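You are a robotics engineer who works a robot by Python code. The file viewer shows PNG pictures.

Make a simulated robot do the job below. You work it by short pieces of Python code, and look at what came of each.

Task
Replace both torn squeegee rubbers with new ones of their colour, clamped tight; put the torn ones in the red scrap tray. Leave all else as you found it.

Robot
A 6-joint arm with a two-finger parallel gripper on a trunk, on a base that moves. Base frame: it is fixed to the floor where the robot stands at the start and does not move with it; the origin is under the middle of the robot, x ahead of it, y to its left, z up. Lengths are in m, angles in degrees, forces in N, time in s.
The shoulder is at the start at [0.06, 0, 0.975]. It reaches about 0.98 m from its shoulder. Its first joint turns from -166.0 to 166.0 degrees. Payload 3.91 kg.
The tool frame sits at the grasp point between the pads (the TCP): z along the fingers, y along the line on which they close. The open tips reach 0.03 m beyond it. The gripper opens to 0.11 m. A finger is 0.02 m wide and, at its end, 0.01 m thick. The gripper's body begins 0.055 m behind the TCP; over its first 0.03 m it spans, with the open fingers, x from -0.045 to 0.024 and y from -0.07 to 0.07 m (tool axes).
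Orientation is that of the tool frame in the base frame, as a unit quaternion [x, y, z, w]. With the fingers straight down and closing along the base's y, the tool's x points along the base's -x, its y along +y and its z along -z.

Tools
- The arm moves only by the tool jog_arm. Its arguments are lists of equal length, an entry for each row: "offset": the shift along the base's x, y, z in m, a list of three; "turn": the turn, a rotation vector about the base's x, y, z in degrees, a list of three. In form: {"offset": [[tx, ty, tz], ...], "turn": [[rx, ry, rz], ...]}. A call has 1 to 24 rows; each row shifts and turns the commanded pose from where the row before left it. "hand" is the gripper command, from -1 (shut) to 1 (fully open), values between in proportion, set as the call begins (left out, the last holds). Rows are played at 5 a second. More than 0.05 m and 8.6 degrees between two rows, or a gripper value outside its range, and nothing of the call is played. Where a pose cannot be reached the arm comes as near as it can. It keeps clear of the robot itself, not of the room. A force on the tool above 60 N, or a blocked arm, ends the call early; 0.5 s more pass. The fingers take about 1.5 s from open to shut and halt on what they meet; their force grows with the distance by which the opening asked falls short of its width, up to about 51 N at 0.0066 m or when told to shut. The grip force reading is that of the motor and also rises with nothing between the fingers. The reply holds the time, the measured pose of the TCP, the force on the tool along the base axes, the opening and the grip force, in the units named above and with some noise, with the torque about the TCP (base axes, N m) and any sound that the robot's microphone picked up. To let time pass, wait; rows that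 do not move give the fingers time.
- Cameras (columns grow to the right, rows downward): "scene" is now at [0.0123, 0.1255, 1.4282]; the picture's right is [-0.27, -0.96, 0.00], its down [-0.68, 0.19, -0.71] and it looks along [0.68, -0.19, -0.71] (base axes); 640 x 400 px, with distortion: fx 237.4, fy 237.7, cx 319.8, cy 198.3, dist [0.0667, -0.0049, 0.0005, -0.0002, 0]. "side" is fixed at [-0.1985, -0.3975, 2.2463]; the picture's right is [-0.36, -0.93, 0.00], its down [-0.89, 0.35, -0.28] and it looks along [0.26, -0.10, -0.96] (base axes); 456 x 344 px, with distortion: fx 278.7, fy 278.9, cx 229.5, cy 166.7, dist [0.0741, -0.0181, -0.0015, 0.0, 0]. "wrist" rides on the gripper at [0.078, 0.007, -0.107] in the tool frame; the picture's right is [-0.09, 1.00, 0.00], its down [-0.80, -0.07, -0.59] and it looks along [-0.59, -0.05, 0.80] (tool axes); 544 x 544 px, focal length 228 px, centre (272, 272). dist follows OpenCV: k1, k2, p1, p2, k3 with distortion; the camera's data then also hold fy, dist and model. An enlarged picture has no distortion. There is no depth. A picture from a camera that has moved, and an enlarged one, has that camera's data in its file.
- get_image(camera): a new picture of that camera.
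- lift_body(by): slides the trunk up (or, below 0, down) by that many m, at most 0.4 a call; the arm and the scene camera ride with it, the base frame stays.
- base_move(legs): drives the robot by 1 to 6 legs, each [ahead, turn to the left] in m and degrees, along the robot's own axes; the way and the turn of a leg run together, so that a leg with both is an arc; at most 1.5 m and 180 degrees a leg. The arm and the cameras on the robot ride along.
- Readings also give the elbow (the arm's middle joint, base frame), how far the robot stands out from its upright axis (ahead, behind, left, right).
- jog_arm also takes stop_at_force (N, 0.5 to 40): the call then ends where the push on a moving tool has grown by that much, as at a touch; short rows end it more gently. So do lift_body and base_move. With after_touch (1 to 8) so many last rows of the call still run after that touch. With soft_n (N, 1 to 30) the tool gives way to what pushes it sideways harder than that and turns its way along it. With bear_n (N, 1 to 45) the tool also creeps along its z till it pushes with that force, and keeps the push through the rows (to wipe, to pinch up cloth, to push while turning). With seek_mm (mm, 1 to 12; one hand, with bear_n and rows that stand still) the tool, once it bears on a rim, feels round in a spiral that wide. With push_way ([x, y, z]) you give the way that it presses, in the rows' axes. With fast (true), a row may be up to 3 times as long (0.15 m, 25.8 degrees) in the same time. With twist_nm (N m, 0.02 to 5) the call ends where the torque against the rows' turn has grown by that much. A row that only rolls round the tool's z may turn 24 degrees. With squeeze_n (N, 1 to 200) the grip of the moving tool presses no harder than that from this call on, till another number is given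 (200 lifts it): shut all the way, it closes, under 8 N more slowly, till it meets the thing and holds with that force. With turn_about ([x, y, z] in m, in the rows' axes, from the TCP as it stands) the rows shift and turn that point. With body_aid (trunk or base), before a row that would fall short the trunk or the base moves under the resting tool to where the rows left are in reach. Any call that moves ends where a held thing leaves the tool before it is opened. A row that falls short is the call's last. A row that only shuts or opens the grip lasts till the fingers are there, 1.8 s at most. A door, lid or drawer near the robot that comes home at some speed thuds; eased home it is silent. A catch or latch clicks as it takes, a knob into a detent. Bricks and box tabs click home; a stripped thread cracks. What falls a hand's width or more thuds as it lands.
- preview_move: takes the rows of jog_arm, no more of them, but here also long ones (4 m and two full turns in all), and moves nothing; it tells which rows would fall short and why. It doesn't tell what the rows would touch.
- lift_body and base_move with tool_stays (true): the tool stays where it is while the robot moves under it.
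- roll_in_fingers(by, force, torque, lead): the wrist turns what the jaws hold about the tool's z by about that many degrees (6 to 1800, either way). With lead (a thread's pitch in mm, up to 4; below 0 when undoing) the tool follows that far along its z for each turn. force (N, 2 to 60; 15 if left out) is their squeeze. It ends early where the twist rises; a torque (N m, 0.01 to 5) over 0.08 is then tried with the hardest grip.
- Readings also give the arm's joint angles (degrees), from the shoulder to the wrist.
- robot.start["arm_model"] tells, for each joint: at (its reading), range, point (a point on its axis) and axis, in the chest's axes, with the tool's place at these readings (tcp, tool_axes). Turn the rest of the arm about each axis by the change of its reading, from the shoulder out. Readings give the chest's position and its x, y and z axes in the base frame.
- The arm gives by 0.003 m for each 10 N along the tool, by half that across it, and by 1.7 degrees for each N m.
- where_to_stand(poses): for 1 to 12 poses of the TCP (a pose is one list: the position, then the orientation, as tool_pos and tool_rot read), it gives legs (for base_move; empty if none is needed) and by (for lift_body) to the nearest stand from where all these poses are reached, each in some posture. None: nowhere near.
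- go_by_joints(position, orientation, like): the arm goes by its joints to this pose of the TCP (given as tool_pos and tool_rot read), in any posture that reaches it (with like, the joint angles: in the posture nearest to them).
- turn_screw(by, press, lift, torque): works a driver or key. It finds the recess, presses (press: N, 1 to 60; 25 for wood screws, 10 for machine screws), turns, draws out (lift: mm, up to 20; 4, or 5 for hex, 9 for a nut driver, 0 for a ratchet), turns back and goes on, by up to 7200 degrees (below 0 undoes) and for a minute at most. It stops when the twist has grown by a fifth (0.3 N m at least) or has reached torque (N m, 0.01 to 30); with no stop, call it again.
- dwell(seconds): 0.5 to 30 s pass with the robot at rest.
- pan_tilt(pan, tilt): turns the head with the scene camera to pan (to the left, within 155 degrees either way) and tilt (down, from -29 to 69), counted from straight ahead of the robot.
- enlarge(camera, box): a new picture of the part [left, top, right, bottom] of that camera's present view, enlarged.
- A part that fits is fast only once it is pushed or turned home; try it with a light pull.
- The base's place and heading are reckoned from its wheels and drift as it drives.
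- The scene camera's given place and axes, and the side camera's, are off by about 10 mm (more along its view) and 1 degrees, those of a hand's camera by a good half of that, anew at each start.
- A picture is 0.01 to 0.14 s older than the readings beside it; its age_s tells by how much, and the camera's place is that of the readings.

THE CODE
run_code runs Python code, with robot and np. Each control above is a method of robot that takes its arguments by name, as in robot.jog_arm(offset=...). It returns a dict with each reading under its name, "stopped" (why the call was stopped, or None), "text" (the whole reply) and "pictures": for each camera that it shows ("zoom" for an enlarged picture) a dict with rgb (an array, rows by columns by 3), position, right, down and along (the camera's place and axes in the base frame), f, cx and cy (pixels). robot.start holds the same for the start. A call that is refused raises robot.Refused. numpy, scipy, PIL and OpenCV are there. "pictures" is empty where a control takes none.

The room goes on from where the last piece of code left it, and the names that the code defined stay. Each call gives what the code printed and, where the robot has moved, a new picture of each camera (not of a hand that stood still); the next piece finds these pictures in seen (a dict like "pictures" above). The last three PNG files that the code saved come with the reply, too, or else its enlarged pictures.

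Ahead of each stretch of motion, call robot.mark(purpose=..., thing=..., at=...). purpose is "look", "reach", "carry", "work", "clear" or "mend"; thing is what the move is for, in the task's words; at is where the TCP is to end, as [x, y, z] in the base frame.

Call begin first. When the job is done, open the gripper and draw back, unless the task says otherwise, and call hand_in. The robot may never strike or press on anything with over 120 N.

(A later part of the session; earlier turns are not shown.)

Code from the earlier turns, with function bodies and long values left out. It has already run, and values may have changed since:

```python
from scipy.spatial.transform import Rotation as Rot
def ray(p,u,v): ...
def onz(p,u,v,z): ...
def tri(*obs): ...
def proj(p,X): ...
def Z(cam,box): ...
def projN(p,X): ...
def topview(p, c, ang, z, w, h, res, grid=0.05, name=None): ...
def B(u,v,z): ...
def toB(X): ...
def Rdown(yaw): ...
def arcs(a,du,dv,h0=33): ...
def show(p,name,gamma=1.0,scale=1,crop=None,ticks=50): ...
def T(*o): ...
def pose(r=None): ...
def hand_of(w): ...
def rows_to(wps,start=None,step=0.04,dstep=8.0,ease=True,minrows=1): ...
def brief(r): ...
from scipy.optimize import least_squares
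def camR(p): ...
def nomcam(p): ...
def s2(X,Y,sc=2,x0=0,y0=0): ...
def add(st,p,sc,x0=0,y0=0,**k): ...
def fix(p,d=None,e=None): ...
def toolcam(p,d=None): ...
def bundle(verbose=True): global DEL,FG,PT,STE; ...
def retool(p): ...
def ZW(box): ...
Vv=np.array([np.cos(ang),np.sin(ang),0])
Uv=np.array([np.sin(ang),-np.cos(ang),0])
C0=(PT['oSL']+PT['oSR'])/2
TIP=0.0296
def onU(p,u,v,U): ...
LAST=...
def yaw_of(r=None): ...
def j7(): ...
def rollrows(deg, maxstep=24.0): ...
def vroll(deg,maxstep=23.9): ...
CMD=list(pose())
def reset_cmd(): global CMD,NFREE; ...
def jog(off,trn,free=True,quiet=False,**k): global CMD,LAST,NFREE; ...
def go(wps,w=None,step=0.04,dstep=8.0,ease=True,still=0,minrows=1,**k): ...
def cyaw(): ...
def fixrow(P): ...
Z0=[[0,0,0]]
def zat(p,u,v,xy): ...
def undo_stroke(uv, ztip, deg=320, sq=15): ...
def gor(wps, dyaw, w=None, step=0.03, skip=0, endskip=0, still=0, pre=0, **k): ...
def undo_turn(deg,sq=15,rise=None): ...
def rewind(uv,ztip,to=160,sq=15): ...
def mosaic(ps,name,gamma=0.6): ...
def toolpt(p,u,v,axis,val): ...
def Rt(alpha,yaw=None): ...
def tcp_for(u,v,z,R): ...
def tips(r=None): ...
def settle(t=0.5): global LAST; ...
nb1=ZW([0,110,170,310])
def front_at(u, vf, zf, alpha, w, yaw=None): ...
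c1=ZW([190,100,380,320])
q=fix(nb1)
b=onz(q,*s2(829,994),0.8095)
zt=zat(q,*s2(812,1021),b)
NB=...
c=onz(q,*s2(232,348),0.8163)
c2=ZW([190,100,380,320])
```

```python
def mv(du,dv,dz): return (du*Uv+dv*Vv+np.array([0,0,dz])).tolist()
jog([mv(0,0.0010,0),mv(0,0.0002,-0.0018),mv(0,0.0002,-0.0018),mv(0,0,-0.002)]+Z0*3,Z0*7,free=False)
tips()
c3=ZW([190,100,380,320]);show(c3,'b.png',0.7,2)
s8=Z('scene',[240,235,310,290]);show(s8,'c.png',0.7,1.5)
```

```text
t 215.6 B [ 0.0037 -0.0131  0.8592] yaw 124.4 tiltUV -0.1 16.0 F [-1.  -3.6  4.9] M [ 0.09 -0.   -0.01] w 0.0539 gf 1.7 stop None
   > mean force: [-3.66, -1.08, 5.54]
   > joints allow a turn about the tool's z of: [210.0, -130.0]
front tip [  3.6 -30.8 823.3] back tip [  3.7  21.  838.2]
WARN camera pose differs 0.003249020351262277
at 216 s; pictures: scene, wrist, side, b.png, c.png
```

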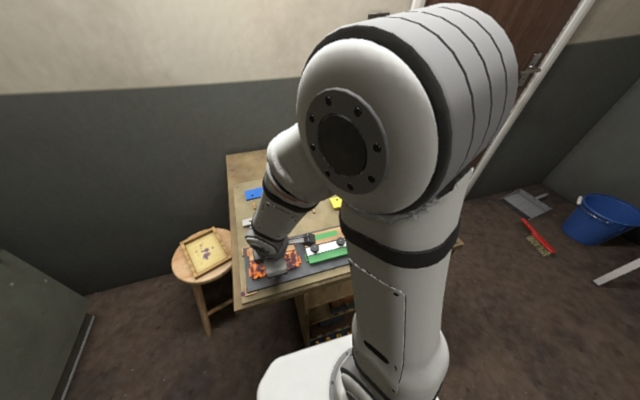

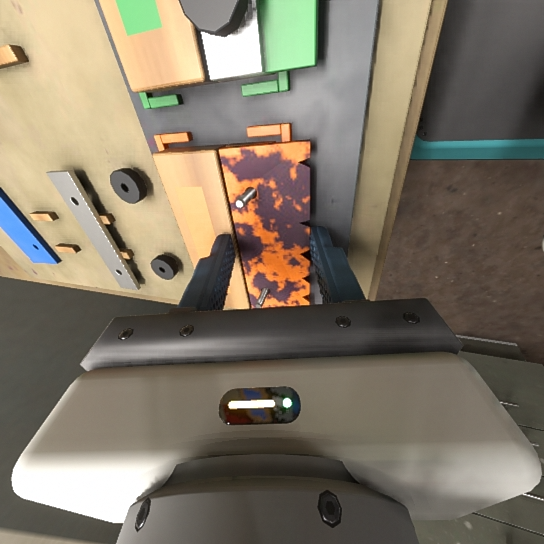

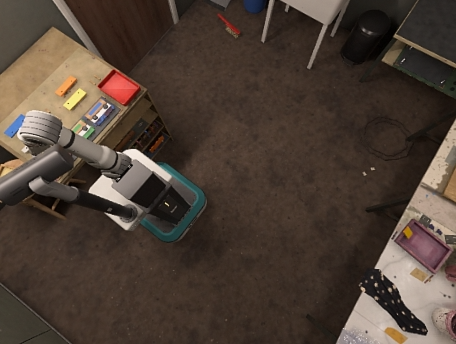

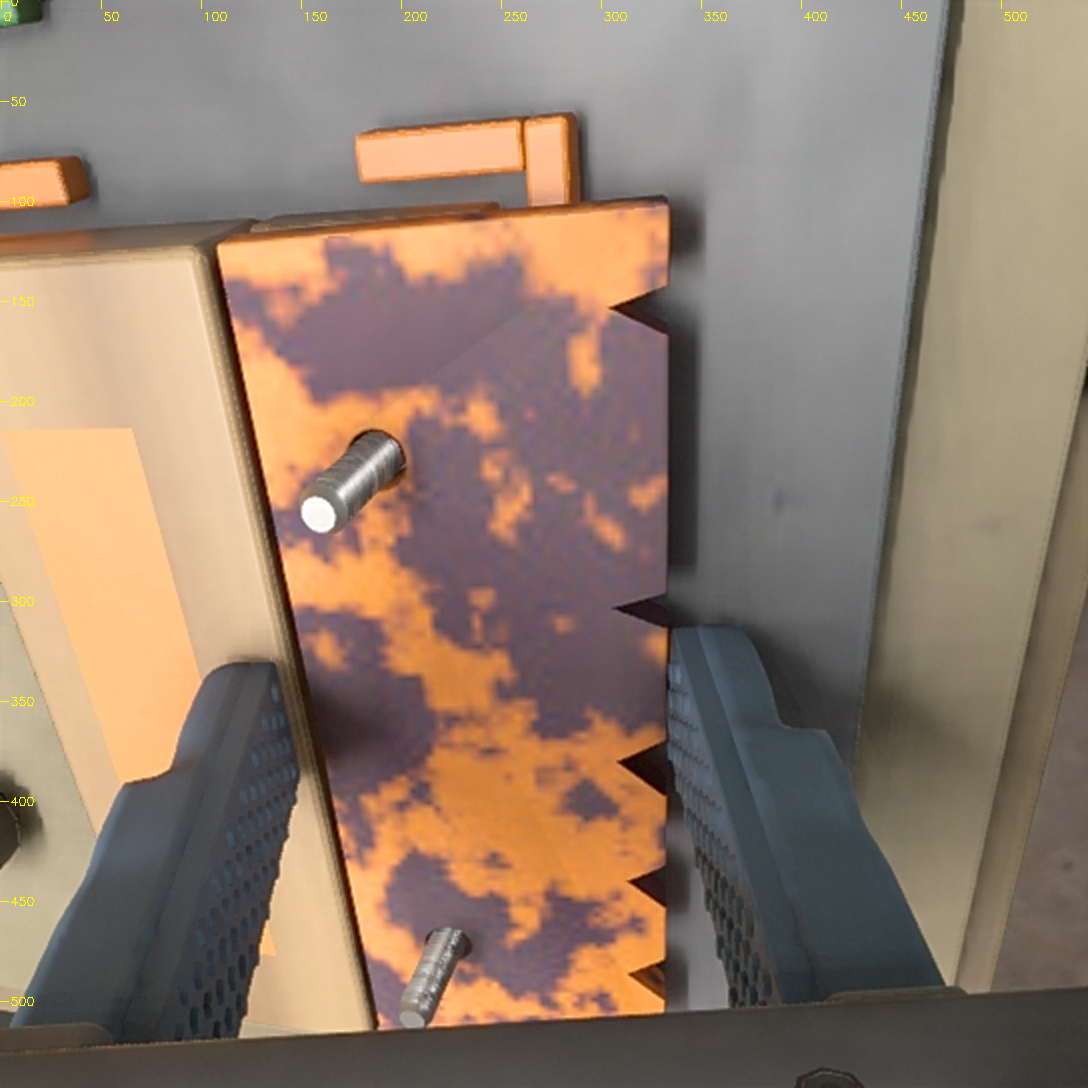

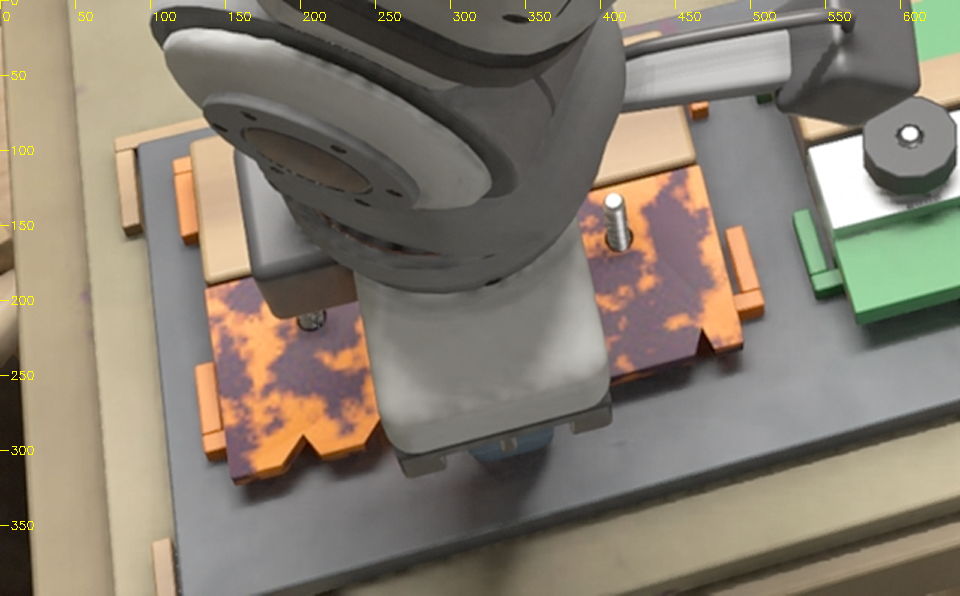

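```python
for nm,pic,S,H,N in [('c2',c2,(417,1002),(449,917),[(611,756),(621,877),(621,969)]),('c3',c3,(413,1019),(447,944),[(618,762),(628,882),(628,974)])]:
    q=fix(pic);s=onz(q,*s2(*S),0.8533);print(nm,toB(s),'hole z',onU(q,*s2(*H),toB(s)[0]),[onU(q,*s2(*uv),u+toB(s)[0]+0.0396)*1000 for uv,u in zip(N,(-0.0046,-0.0264,-0.0458))])
c4=ZW([210,190,330,310]);show(c4,'b.png',0.7,2)
```

```text
c2 [-0.04    0.0038  0.8533] hole z [-0.04    0.0049  0.8328] [array([ -4.9651, -23.9242, 833.6888]), array([-26.7651, -24.9527, 833.9271]), array([-46.1651, -24.5358, 833.8934])]
c3 [-0.0385  0.0031  0.8533] hole z [-0.0385  0.0031  0.8359] [array([ -3.4623, -25.1357, 831.5342]), array([-25.2623, -26.167 , 831.304 ]), array([-44.6623, -25.8292, 831.1749])]
WARN camera pose differs 0.003249020351262277
at 216 s; pictures: b.png
```

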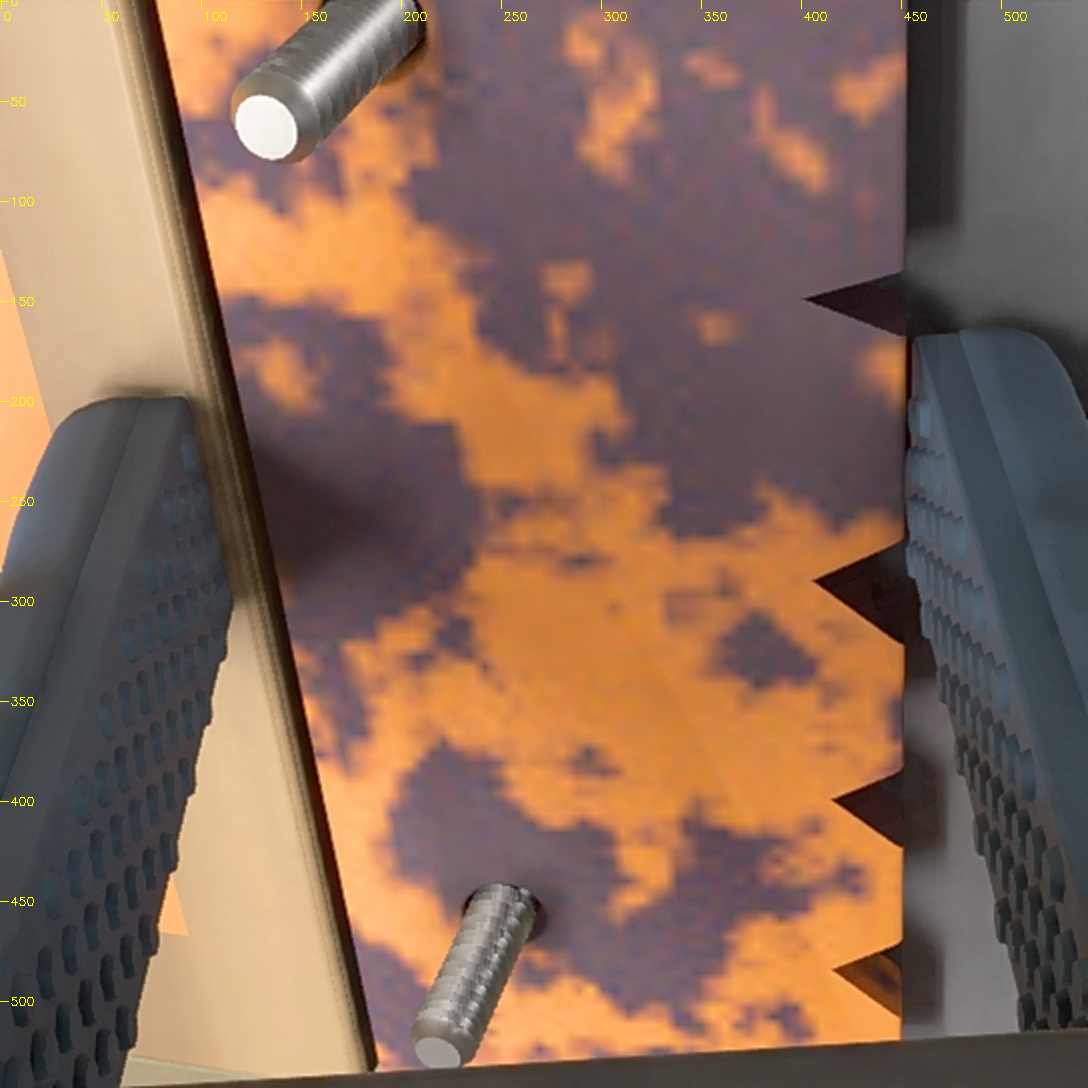

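```python
print(LAST['joint angles'])
def pivot_rows(pt,deg,n,extra=(0,0,0)):
    # rotate the commanded pose about U through the tool-frame point pt
    P=CMD[0]+CMD[1].apply(pt);dR=Rot.from_rotvec(Uv*np.radians(deg))
    R2=dR*CMD[1];return [(P+np.array(mv(*extra))-R2.apply(pt),R2)]
def backpt(w=None):
    w=w or LAST['grip_width'];s=1 if CMD[1].apply([0,1,0])@Vv>0 else -1
    return np.array([0,s*w/2,TIP])
go(pivot_rows(backpt(),1.7,2,(0,-0.0004,0)),minrows=2,still=2,free=False);tips();print(LAST['joint angles'])
c5=ZW([210,190,330,310]);show(c5,'a.png',0.7,2)
```

```text
[-28.8, 7.6, 0.0, 144.8, -28.8, 15.0, -35.6]
t 216.5 B [ 0.0026 -0.0141  0.8591] yaw 124.3 tiltUV 0.2 17.6 F [ 0.1 -2.7  5.7] M [ 0.05  0.05 -0.03] w 0.0533 gf 1.8 stop None
   > mean force: [-2.18, -1.36, 5.24]
   > joints allow a turn about the tool's z of: [200.0, -140.0]
front tip [  2.7 -30.6 822.8] back tip [  2.8  20.2 839. ]
[-29.6, 7.5, 0.0, 145.7, -37.0, 13.9, -27.0]
at 217 s; pictures: scene, wrist, side, a.png
```

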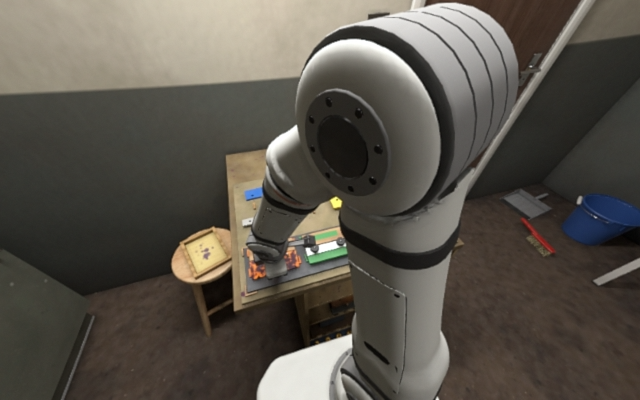

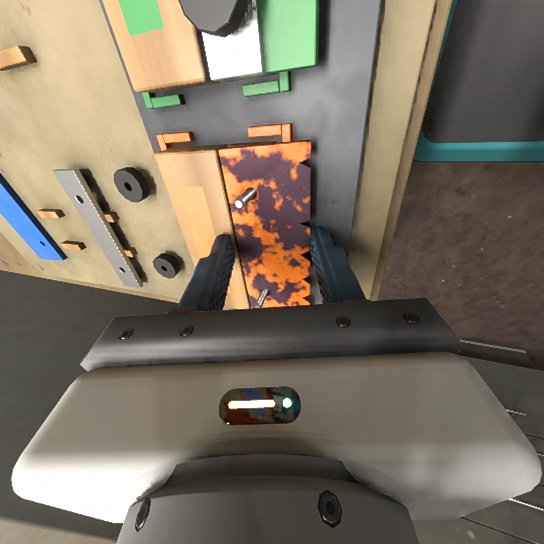

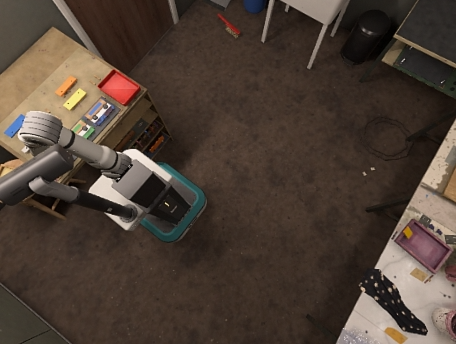

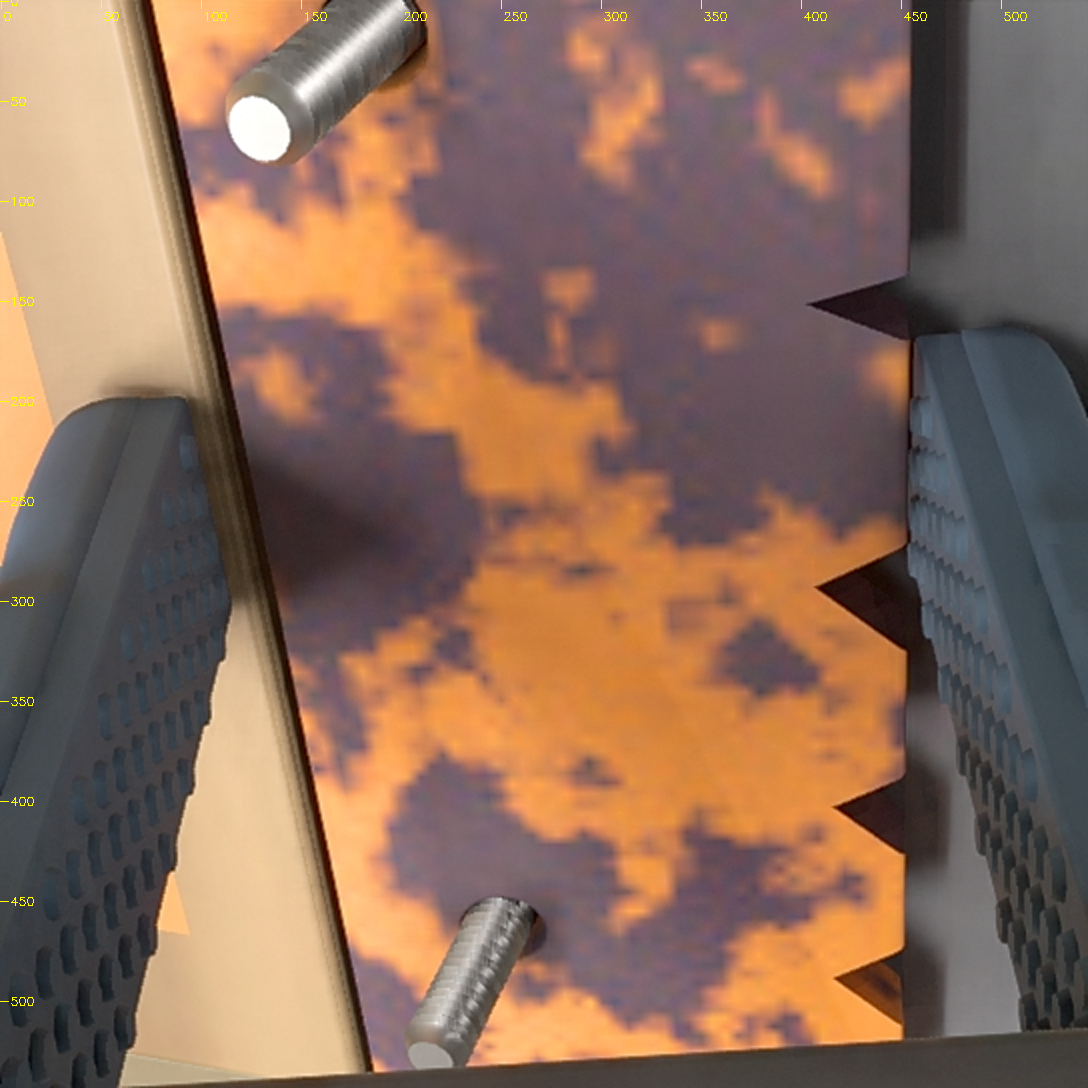

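```python
jog([mv(0,-0.0006,0),mv(0,-0.0006,0),mv(0,-0.0005,0)]+Z0*4,Z0*7,hand=hand_of(0.045),squeeze_n=6,free=False);tips()
c6=ZW([210,190,330,310]);show(c6,'a.png',0.7,2)
```

```text
t 218.7 B [ 0.0034 -0.015   0.8574] yaw 124.4 tiltUV 0.1 17.5 F [-1.6 -6.6  5.6] M [0.11 0.06 0.01] w 0.0478 gf 4.0 stop None
   > mean force: [-6.4, -2.48, 5.78]
   > joints allow a turn about the tool's z of: [200.0, -140.0]
front tip [  3.4 -28.9 822. ] back tip [  3.4  16.7 836.3]
at 219 s; pictures: scene, wrist, side, a.png
```

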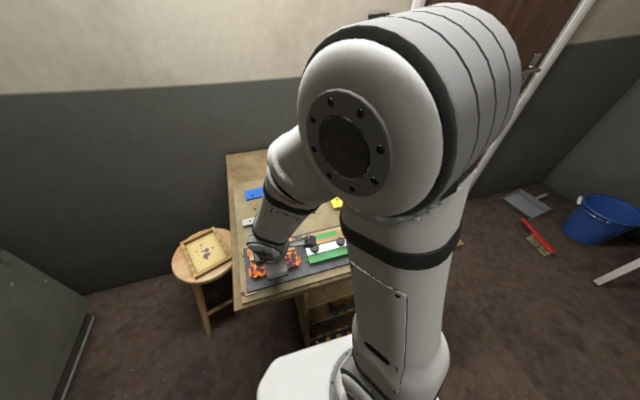

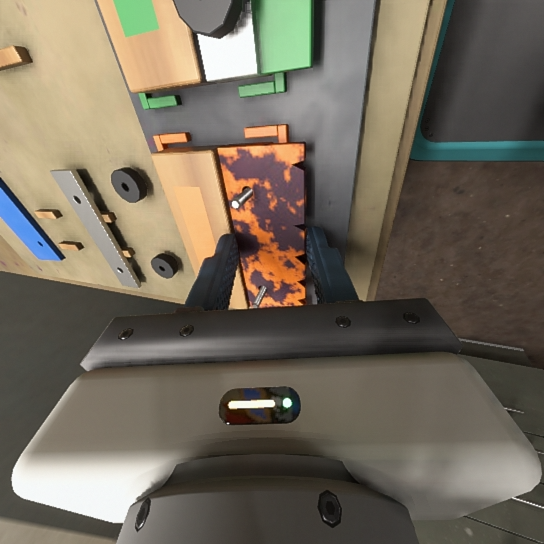

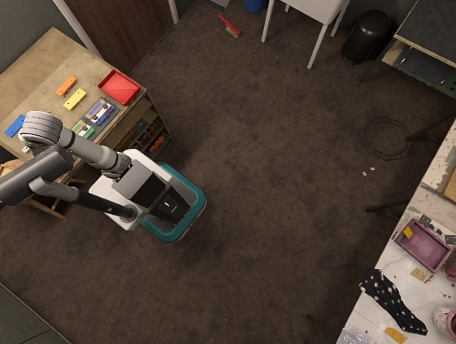

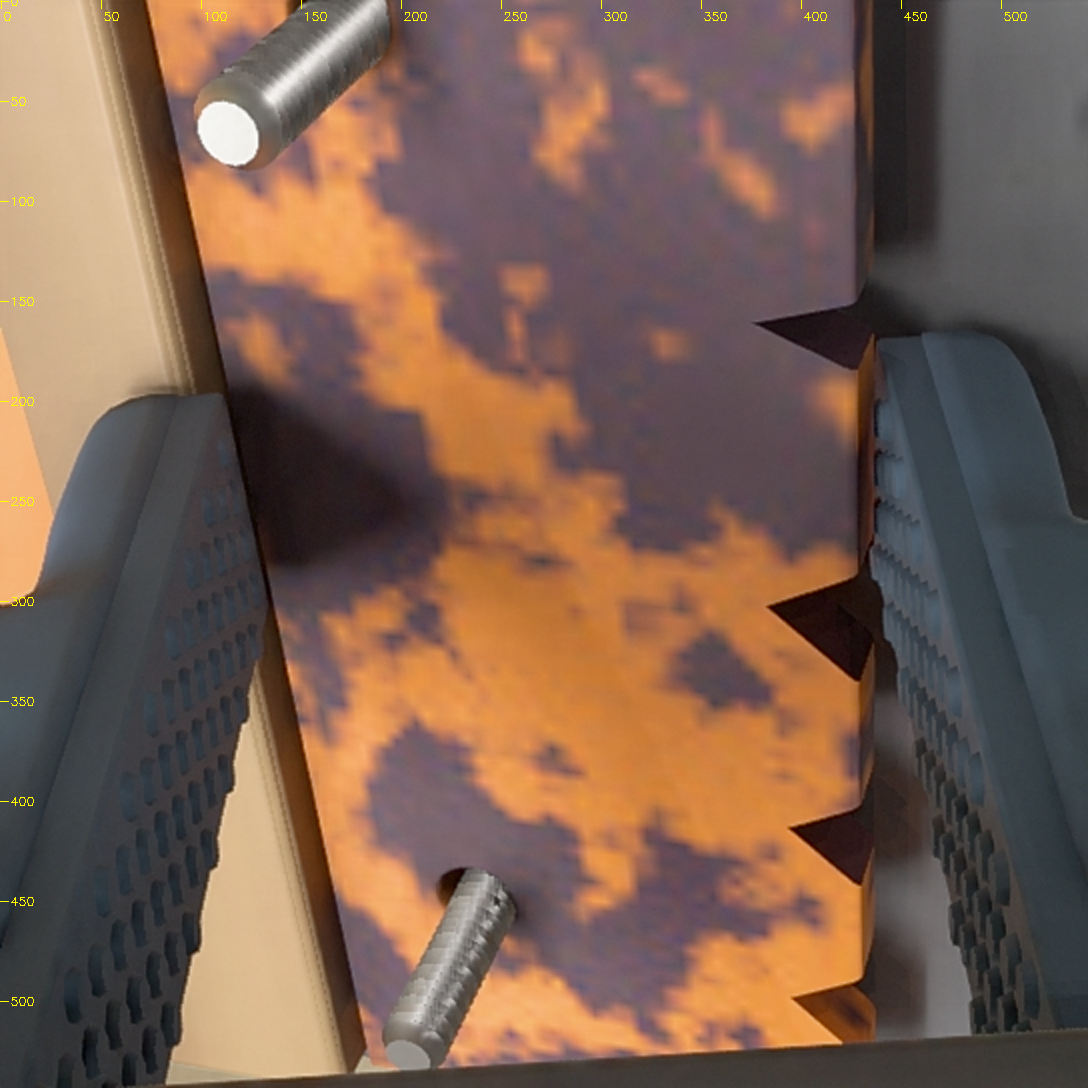

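```python
robot.mark(purpose='mend',thing='torn orange rubber',at=list(front_at(0.003,-0.031,0.822,17.3,0.053)[0]))
print(toB(CMD[0]+CMD[1].apply([0,0.0265,TIP])))
go([front_at(0.003,-0.0335,0.8285,17.3,0.053)],w=0.053,minrows=3,still=2,free=False);tips()
go([front_at(0.003,-0.0292,0.8285,17.3,0.053)],minrows=2,ease=False,still=1,free=False);tips()
go([front_at(0.003,-0.0288,0.8208,17.3,0.053)],minrows=4,ease=False,still=2,free=False);tips()
c7=ZW([210,190,330,310]);show(c7,'a.png',0.7,2)
```

```text
[ 0.003  -0.0308  0.8214]
t 219.8 B [ 0.0036 -0.0165  0.8639] yaw 124.4 tiltUV 0.1 17.6 F [-0.2 -0.5  0.1] M [ 0.03 -0.02  0.03] w 0.0529 gf 0.0 stop None
   > mean force: [0.14, -0.14, 0.03]
   > joints allow a turn about the tool's z of: [200.0, -140.0]
front tip [  3.7 -32.8 827.7] back tip [  3.7  17.6 843.7]
t 220.5 B [ 0.0029 -0.014   0.8623] yaw 124.5 tiltUV -0.1 17.2 F [-1.9 -2.   1.4] M [-0.09  0.08  0.01] w 0.0531 gf 0.8 stop None
   > joints allow a turn about the tool's z of: [200.0, -140.0]
front tip [  2.8 -30.5 826.2] back tip [  2.9  20.2 841.9]
t 221.8 B [ 0.0042 -0.0134  0.8576] yaw 124.4 tiltUV 0.0 17.6 F [-0.7 -3.4  6.9] M [ 0.   -0.01 -0.01] w 0.0532 gf 1.1 stop None
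   > mean force: [-3.19, -1.63, 6.34]
   > joints allow a turn about the tool's z of: [200.0, -140.0]
front tip [  4.2 -29.9 821.4] back tip [  4.3  20.9 837.4]
WARN camera pose differs 0.003356834901955882
at 222 s; pictures: scene, wrist, side, a.png
```

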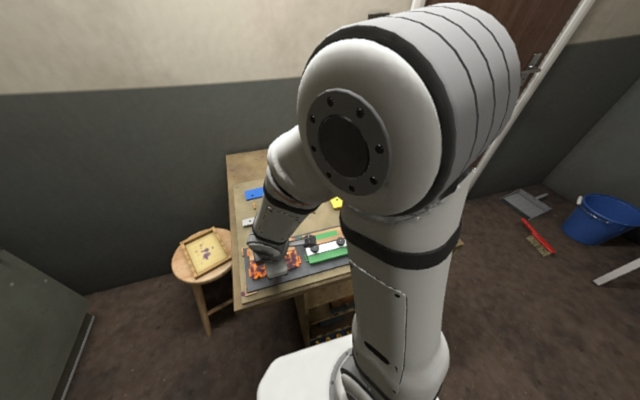

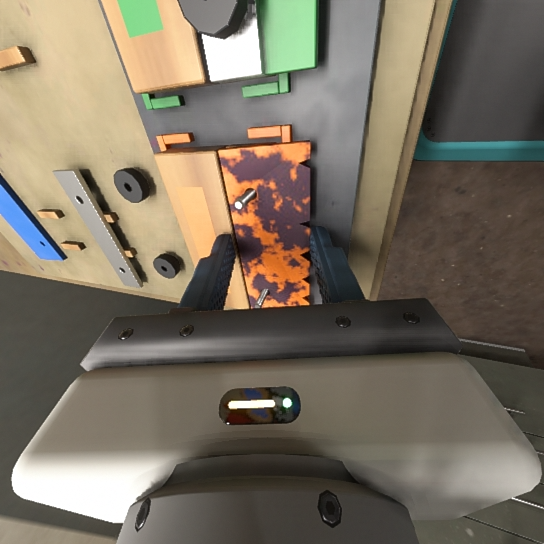

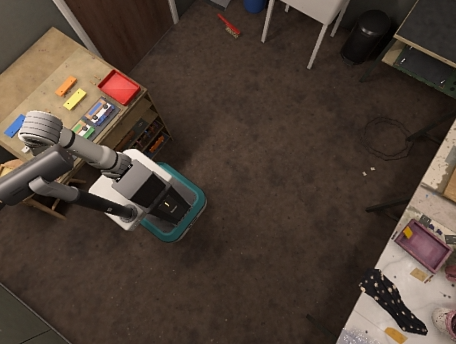

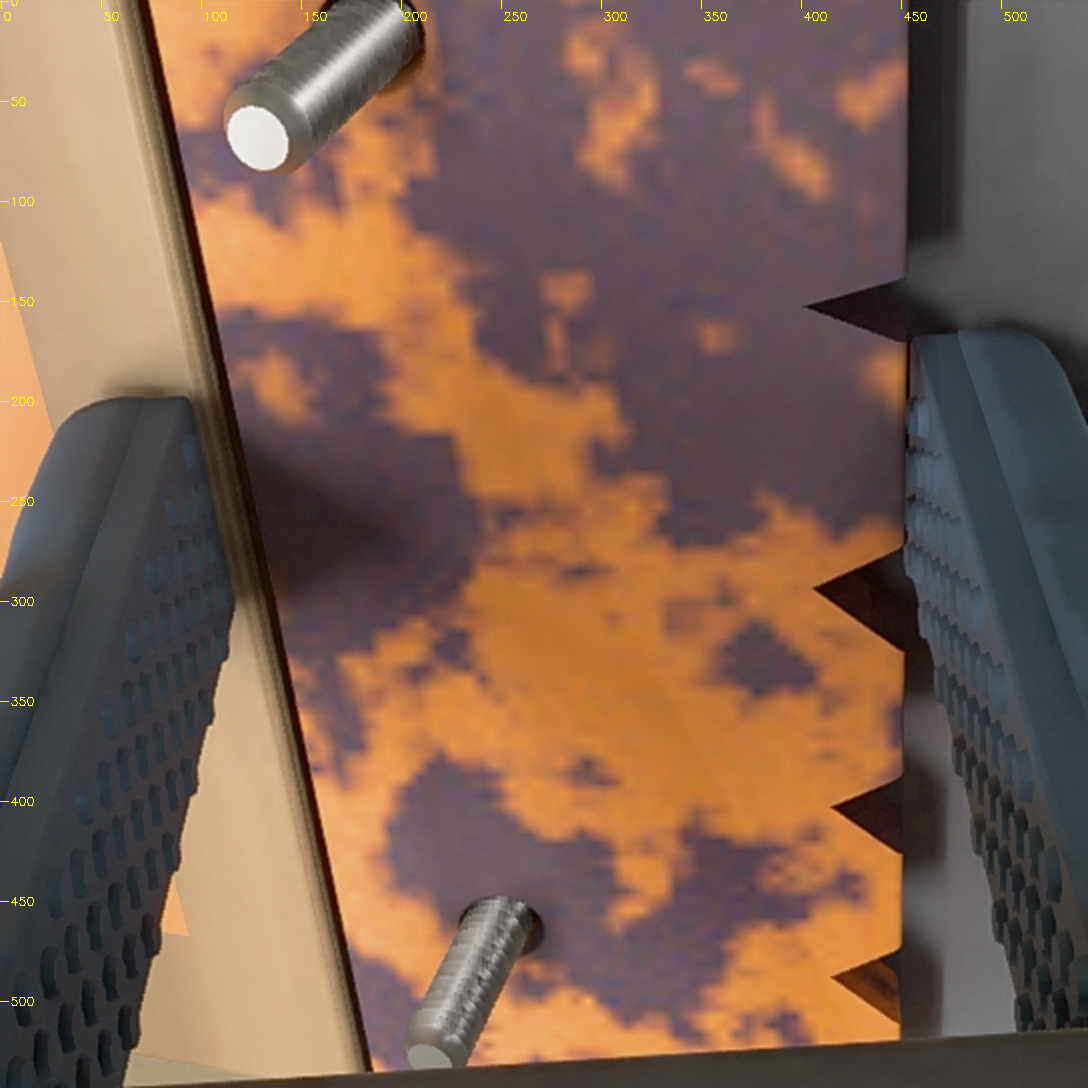

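```python
jog([mv(0,0.0003,0)]+Z0*5,Z0*6,hand=hand_of(0.044),squeeze_n=7,free=False);tips()
c8=ZW([210,190,330,310]);show(c8,'a.png',0.7,2)
```

```text
t 224.6 B [ 0.0042 -0.0154  0.8573] yaw 124.4 tiltUV 0.1 17.5 F [  0.  -11.4   5.9] M [-0.05  0.07 -0.06] w 0.0455 gf 8.6 stop None
   > mean force: [-9.71, -5.76, 7.5]
   > joints allow a turn about the tool's z of: [200.0, -140.0]
front tip [  4.2 -28.2 822.2] back tip [  4.3  15.2 835.9]
at 225 s; pictures: scene, wrist, side, a.png
```

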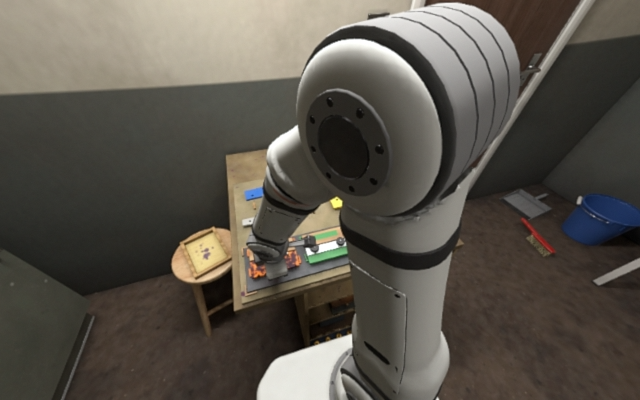

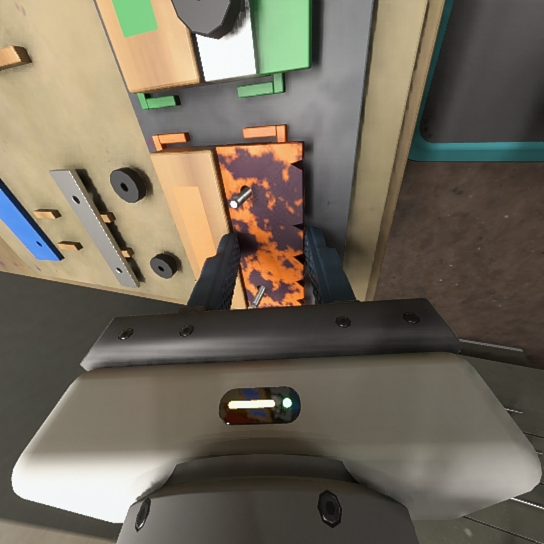

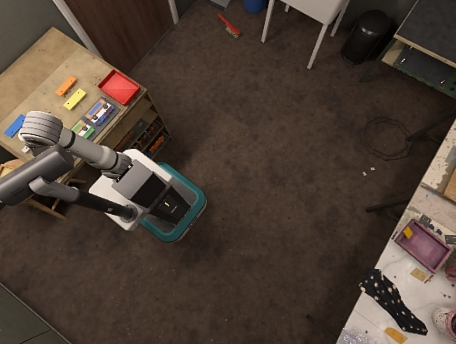

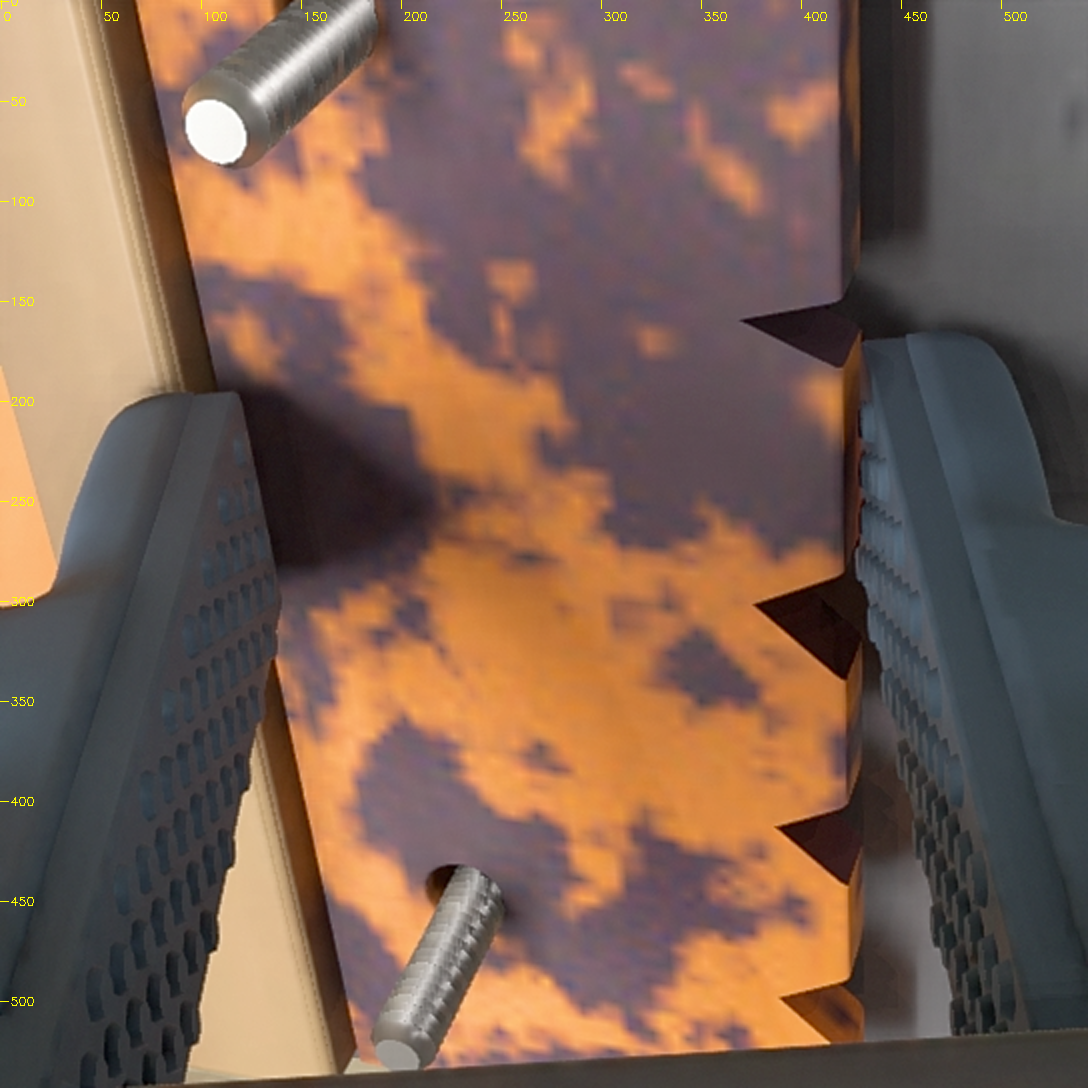

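```python
from scipy.ndimage import map_coordinates,gaussian_filter
def orange(p): 
    im=p['rgb'].astype(float);return gaussian_filter((im[...,0]-im[...,2])/(im.sum(2)+30),1.5)
def studfix(p,uvR,uvL):
    q=fix(p);return toB(onz(q,*s2(*uvR),0.8533)),toB(onz(q,*s2(*uvL),0.8533))
ref=fix(c8);sR,sL=studfix(c8,(215,131),(397,1053));print(sR,sL)
uu,vv=np.meshgrid(np.linspace(-0.033,0.03,90),np.linspace(-0.021,0.016,60));uu=uu.ravel();vv=vv.ravel()
def pts(u,v,z): return C0+u[:,None]*Uv+v[:,None]*Vv+z[:,None]*np.array([0,0,1.])
m=projN(ref,pts(uu,vv,np.full_like(uu,0.833)));I0=map_coordinates(orange(c8),[m[:,1],m[:,0]],order=1)
keep=(np.hypot(uu+0.04,vv-0.005)>0.012)&~((vv>0.004)&(np.abs(uu)<0.016))&(vv<0.014)&~((uu>0.02)&(vv>0))
for nm,pic,a,b in [('c4',c4,(266,127),(438,1052)),('c5',c5,(259,128),(430,1055)),('c7',c7,(257,138),(428,1056))]:
    q=fix(pic);I=orange(pic);r_,l_=studfix(pic,a,b);off=((r_-sR)+(l_-sL))/2
    def f(x):
        th=np.radians(x[0]);v=vv+0.0095
        m=projN(q,pts(uu+off[0]+x[3]*0.0003,-0.0095+v*np.cos(th)+x[1]*0.001+off[1],0.833+v*np.sin(th)+x[2]*0.001))
        return np.r_[(map_coordinates(I,[m[:,1],m[:,0]],order=1)-I0)[keep],x[3]*0.05]
    s=min([least_squares(f,[t,-1,0,0],diff_step=1e-2,x_scale=1) for t in (6,10,14)],key=lambda s:s.cost)
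    th=np.radians(s.x[0]);print(nm,s.x,s.cost,'off',off*1000,'back edge z',833+s.x[2]+28.5*np.sin(th),'V',-9.5+28.5*np.cos(th)+s.x[1]+off[1]*1000)
```

```text
[0.0411 0.004  0.8533] [-0.0372  0.0039  0.8533]
c4 [11.1625 -1.6179  0.3851  0.8328] 0.11394039329743937 off [-1.0296 -0.6743  0.    ] back edge z 838.90248370922 V 16.168619545405516
c5 [14.1099 -2.3085  1.4137  2.5724] 0.1206907895352891 off [-2.5699 -0.7545  0.    ] back edge z 841.3615126404001 V 15.077090399846554
c7 [14.0945 -1.5515 -0.1072 -0.3463] 0.14880655104555718 off [-0.3503 -0.6104  0.    ] back edge z 839.8331449256823 V 15.980158682418768
at 225 s; pictures: none, as the robot has not moved
```

```python
go([front_at(0.003,-0.0335,0.830,17.3,0.0515)],w=0.0515,minrows=3,still=2,free=False);tips()
go([front_at(0.003,-0.0292,0.8305,17.3,0.0515)],minrows=2,ease=False,still=1,free=False);tips()
go([front_at(0.003,-0.0284,0.8222,17.3,0.0515)],minrows=4,ease=False,still=2,free=False);tips()
d0=ZW([210,190,330,310]);show(d0,'a.png',0.7,2)
```

```text
t 225.6 B [ 0.003  -0.0172  0.8656] yaw 124.5 tiltUV 0.0 17.4 F [ 0.5 -0.2 -0.4] M [-0.    0.01  0.01] w 0.052 gf 0.1 stop None
   > mean force: [0.12, -0.25, -0.16]
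   > joints allow a turn about the tool's z of: [200.0, -140.0]
front tip [  3.  -33.1 829.6] back tip [  3.   16.5 845.2]
t 226.3 B [ 0.0041 -0.0137  0.8648] yaw 124.5 tiltUV 0.1 17.3 F [-0.3 -2.4 -0.9] M [-0.08  0.01  0.  ] w 0.0521 gf 0.9 stop None
   > joints allow a turn about the tool's z of: [200.0, -140.0]
front tip [  4.2 -29.8 828.8] back tip [  4.1  20.  844.3]
t 227.6 B [ 0.004  -0.0135  0.859 ] yaw 124.5 tiltUV 0.0 17.4 F [-1.1 -6.4  6.4] M [ 0.02  0.03 -0.01] w 0.0521 gf 1.7 stop None
   > mean force: [-5.46, -2.59, 6.33]
   > joints allow a turn about the tool's z of: [200.0, -140.0]
front tip [  4.1 -29.5 823. ] back tip [  4.   20.2 838.6]
at 228 s; pictures: scene, wrist, side, a.png
```

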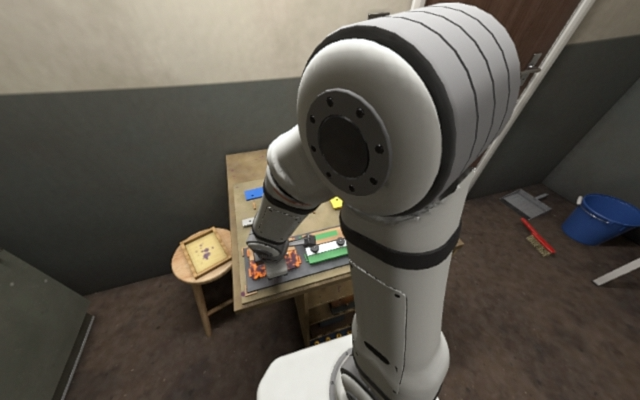

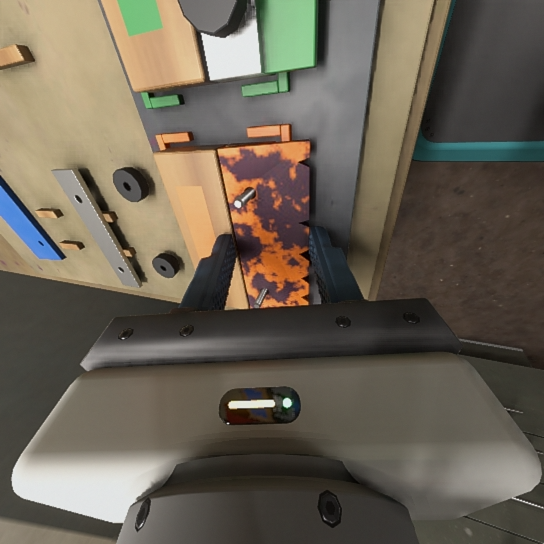

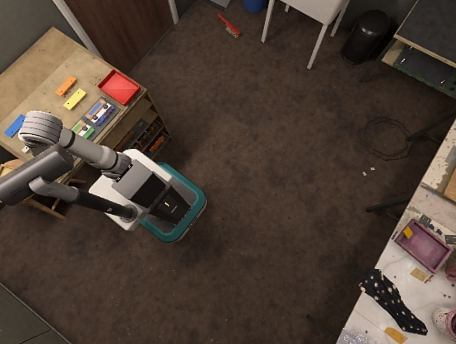

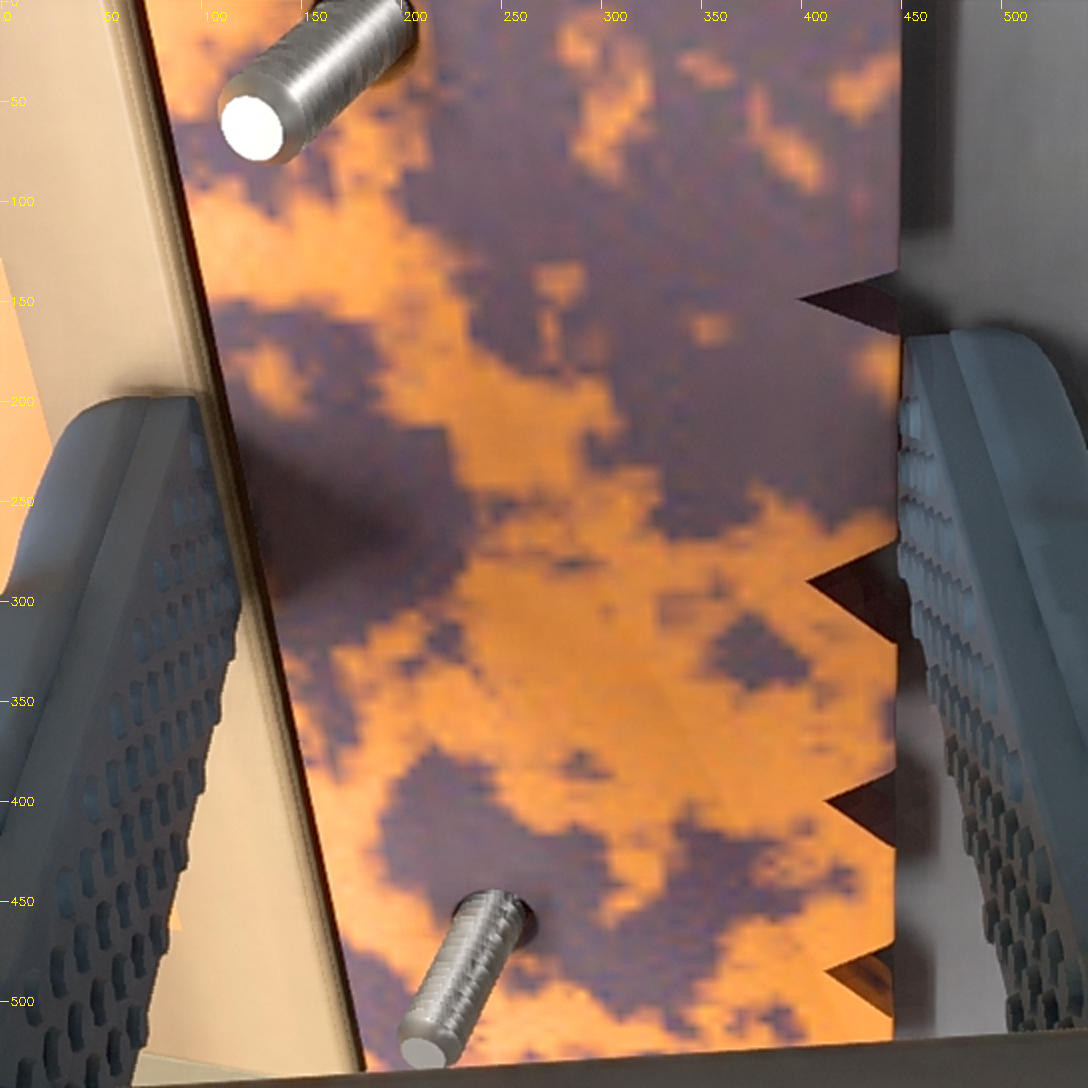

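```python
D=[]
jog([mv(0,0.0001,-0.0004)],Z0,hand=-1,squeeze_n=5,free=False);tips();D.append(ZW([210,190,330,310]))
for i in range(3):
    jog([mv(0,0,-0.00005)],Z0,free=False);tips();D.append(ZW([210,190,330,310]))
    if LAST['grip_width']<0.047: break
mosaic(D,'a.png',0.7)
```

```text
t 232.8 B [ 0.0042 -0.0136  0.8587] yaw 124.5 tiltUV -0.1 17.7 F [-1.9 -6.7  5.4] M [ 0.02 -0.04  0.07] w 0.0515 gf 1.4 stop None
   > joints allow a turn about the tool's z of: [200.0, -140.0]
front tip [  4.2 -29.2 822.7] back tip [  4.2  19.9 838.3]
t 233.9 B [ 0.0042 -0.0136  0.8587] yaw 124.5 tiltUV -0.1 17.7 F [-1.3 -6.3  5.7] M [ 0.03 -0.01  0.01] w 0.0515 gf 1.9 stop None
   > joints allow a turn about the tool's z of: [200.0, -140.0]
front tip [  4.2 -29.1 822.7] back tip [  4.2  20.  838.3]
t 234.9 B [ 0.0042 -0.0136  0.8587] yaw 124.5 tiltUV -0.1 17.7 F [-1.9 -6.   5.5] M [0.   0.02 0.02] w 0.0515 gf 1.5 stop None
   > joints allow a turn about the tool's z of: [200.0, -140.0]
front tip [  4.2 -29.1 822.7] back tip [  4.2  20.  838.3]
t 236.0 B [ 0.0043 -0.0136  0.8587] yaw 124.5 tiltUV -0.1 17.7 F [ 0.  -3.7  5.4] M [ 0.03 -0.03  0.02] w 0.0517 gf 1.8 stop None
   > joints allow a turn about the tool's z of: [200.0, -140.0]
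front tip [  4.3 -29.3 822.7] back tip [  4.3  20.  838.3]
at 237 s; pictures: scene, wrist, side, a.png
```

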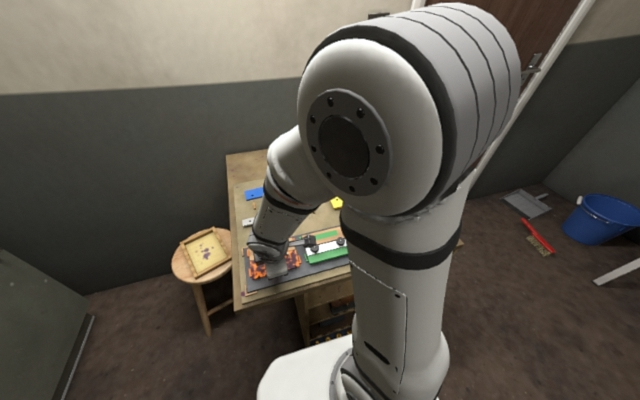

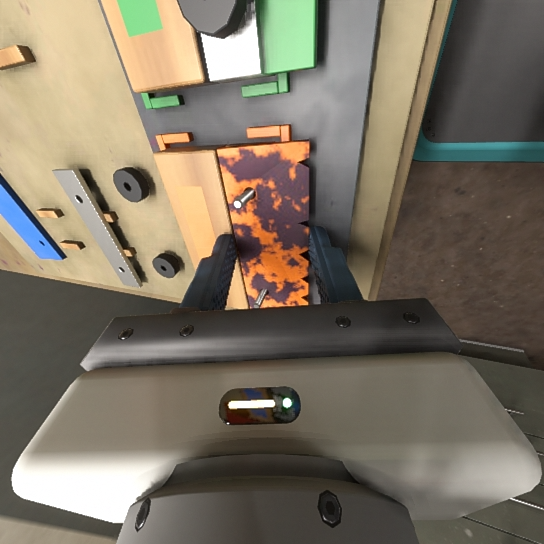

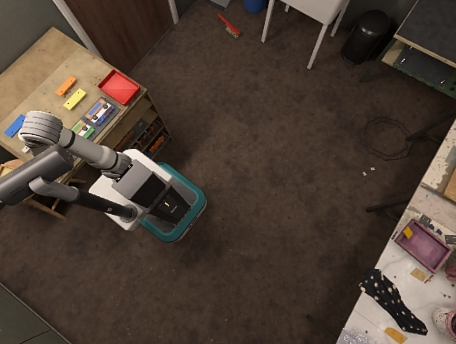

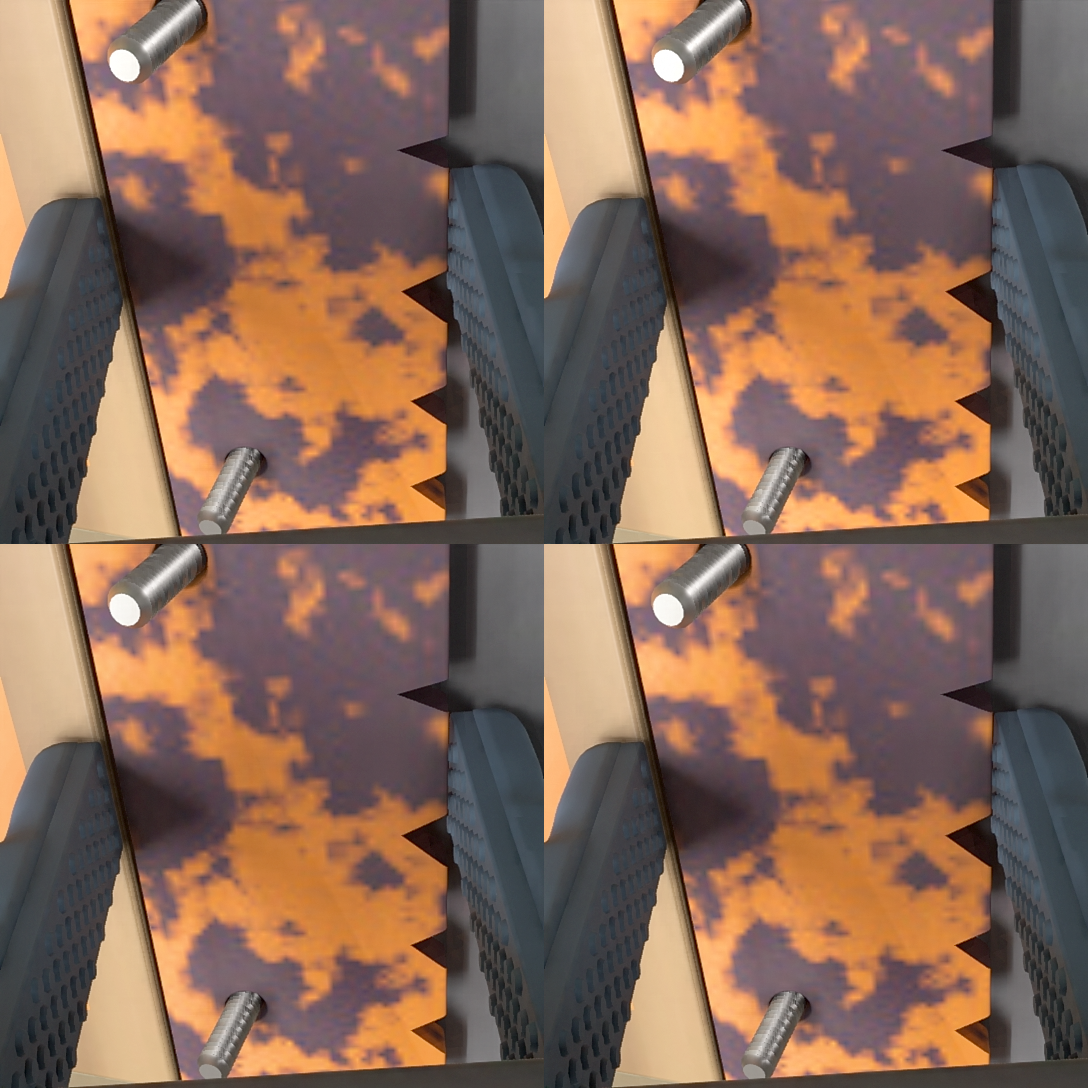

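```python
D=[]
jog([mv(0,0,-0.0002)]+Z0*2,Z0*3,hand=-1,squeeze_n=7.8,free=False);tips();D.append(ZW([210,190,330,310]))
show(D[-1],'a.png',0.7,2)
```

```text
t 239.7 B [ 0.0038 -0.0148  0.8589] yaw 124.5 tiltUV -0.0 17.8 F [ 1.4 -6.4  6.5] M [ 0.04 -0.    0.02] w 0.0496 gf 7.0 stop None
   > mean force: [-5.15, -4.21, 6.38]
   > joints allow a turn about the tool's z of: [200.0, -140.0]
front tip [  3.8 -29.4 823.1] back tip [  3.7  17.9 838.3]
at 240 s; pictures: scene, wrist, side, a.png
```

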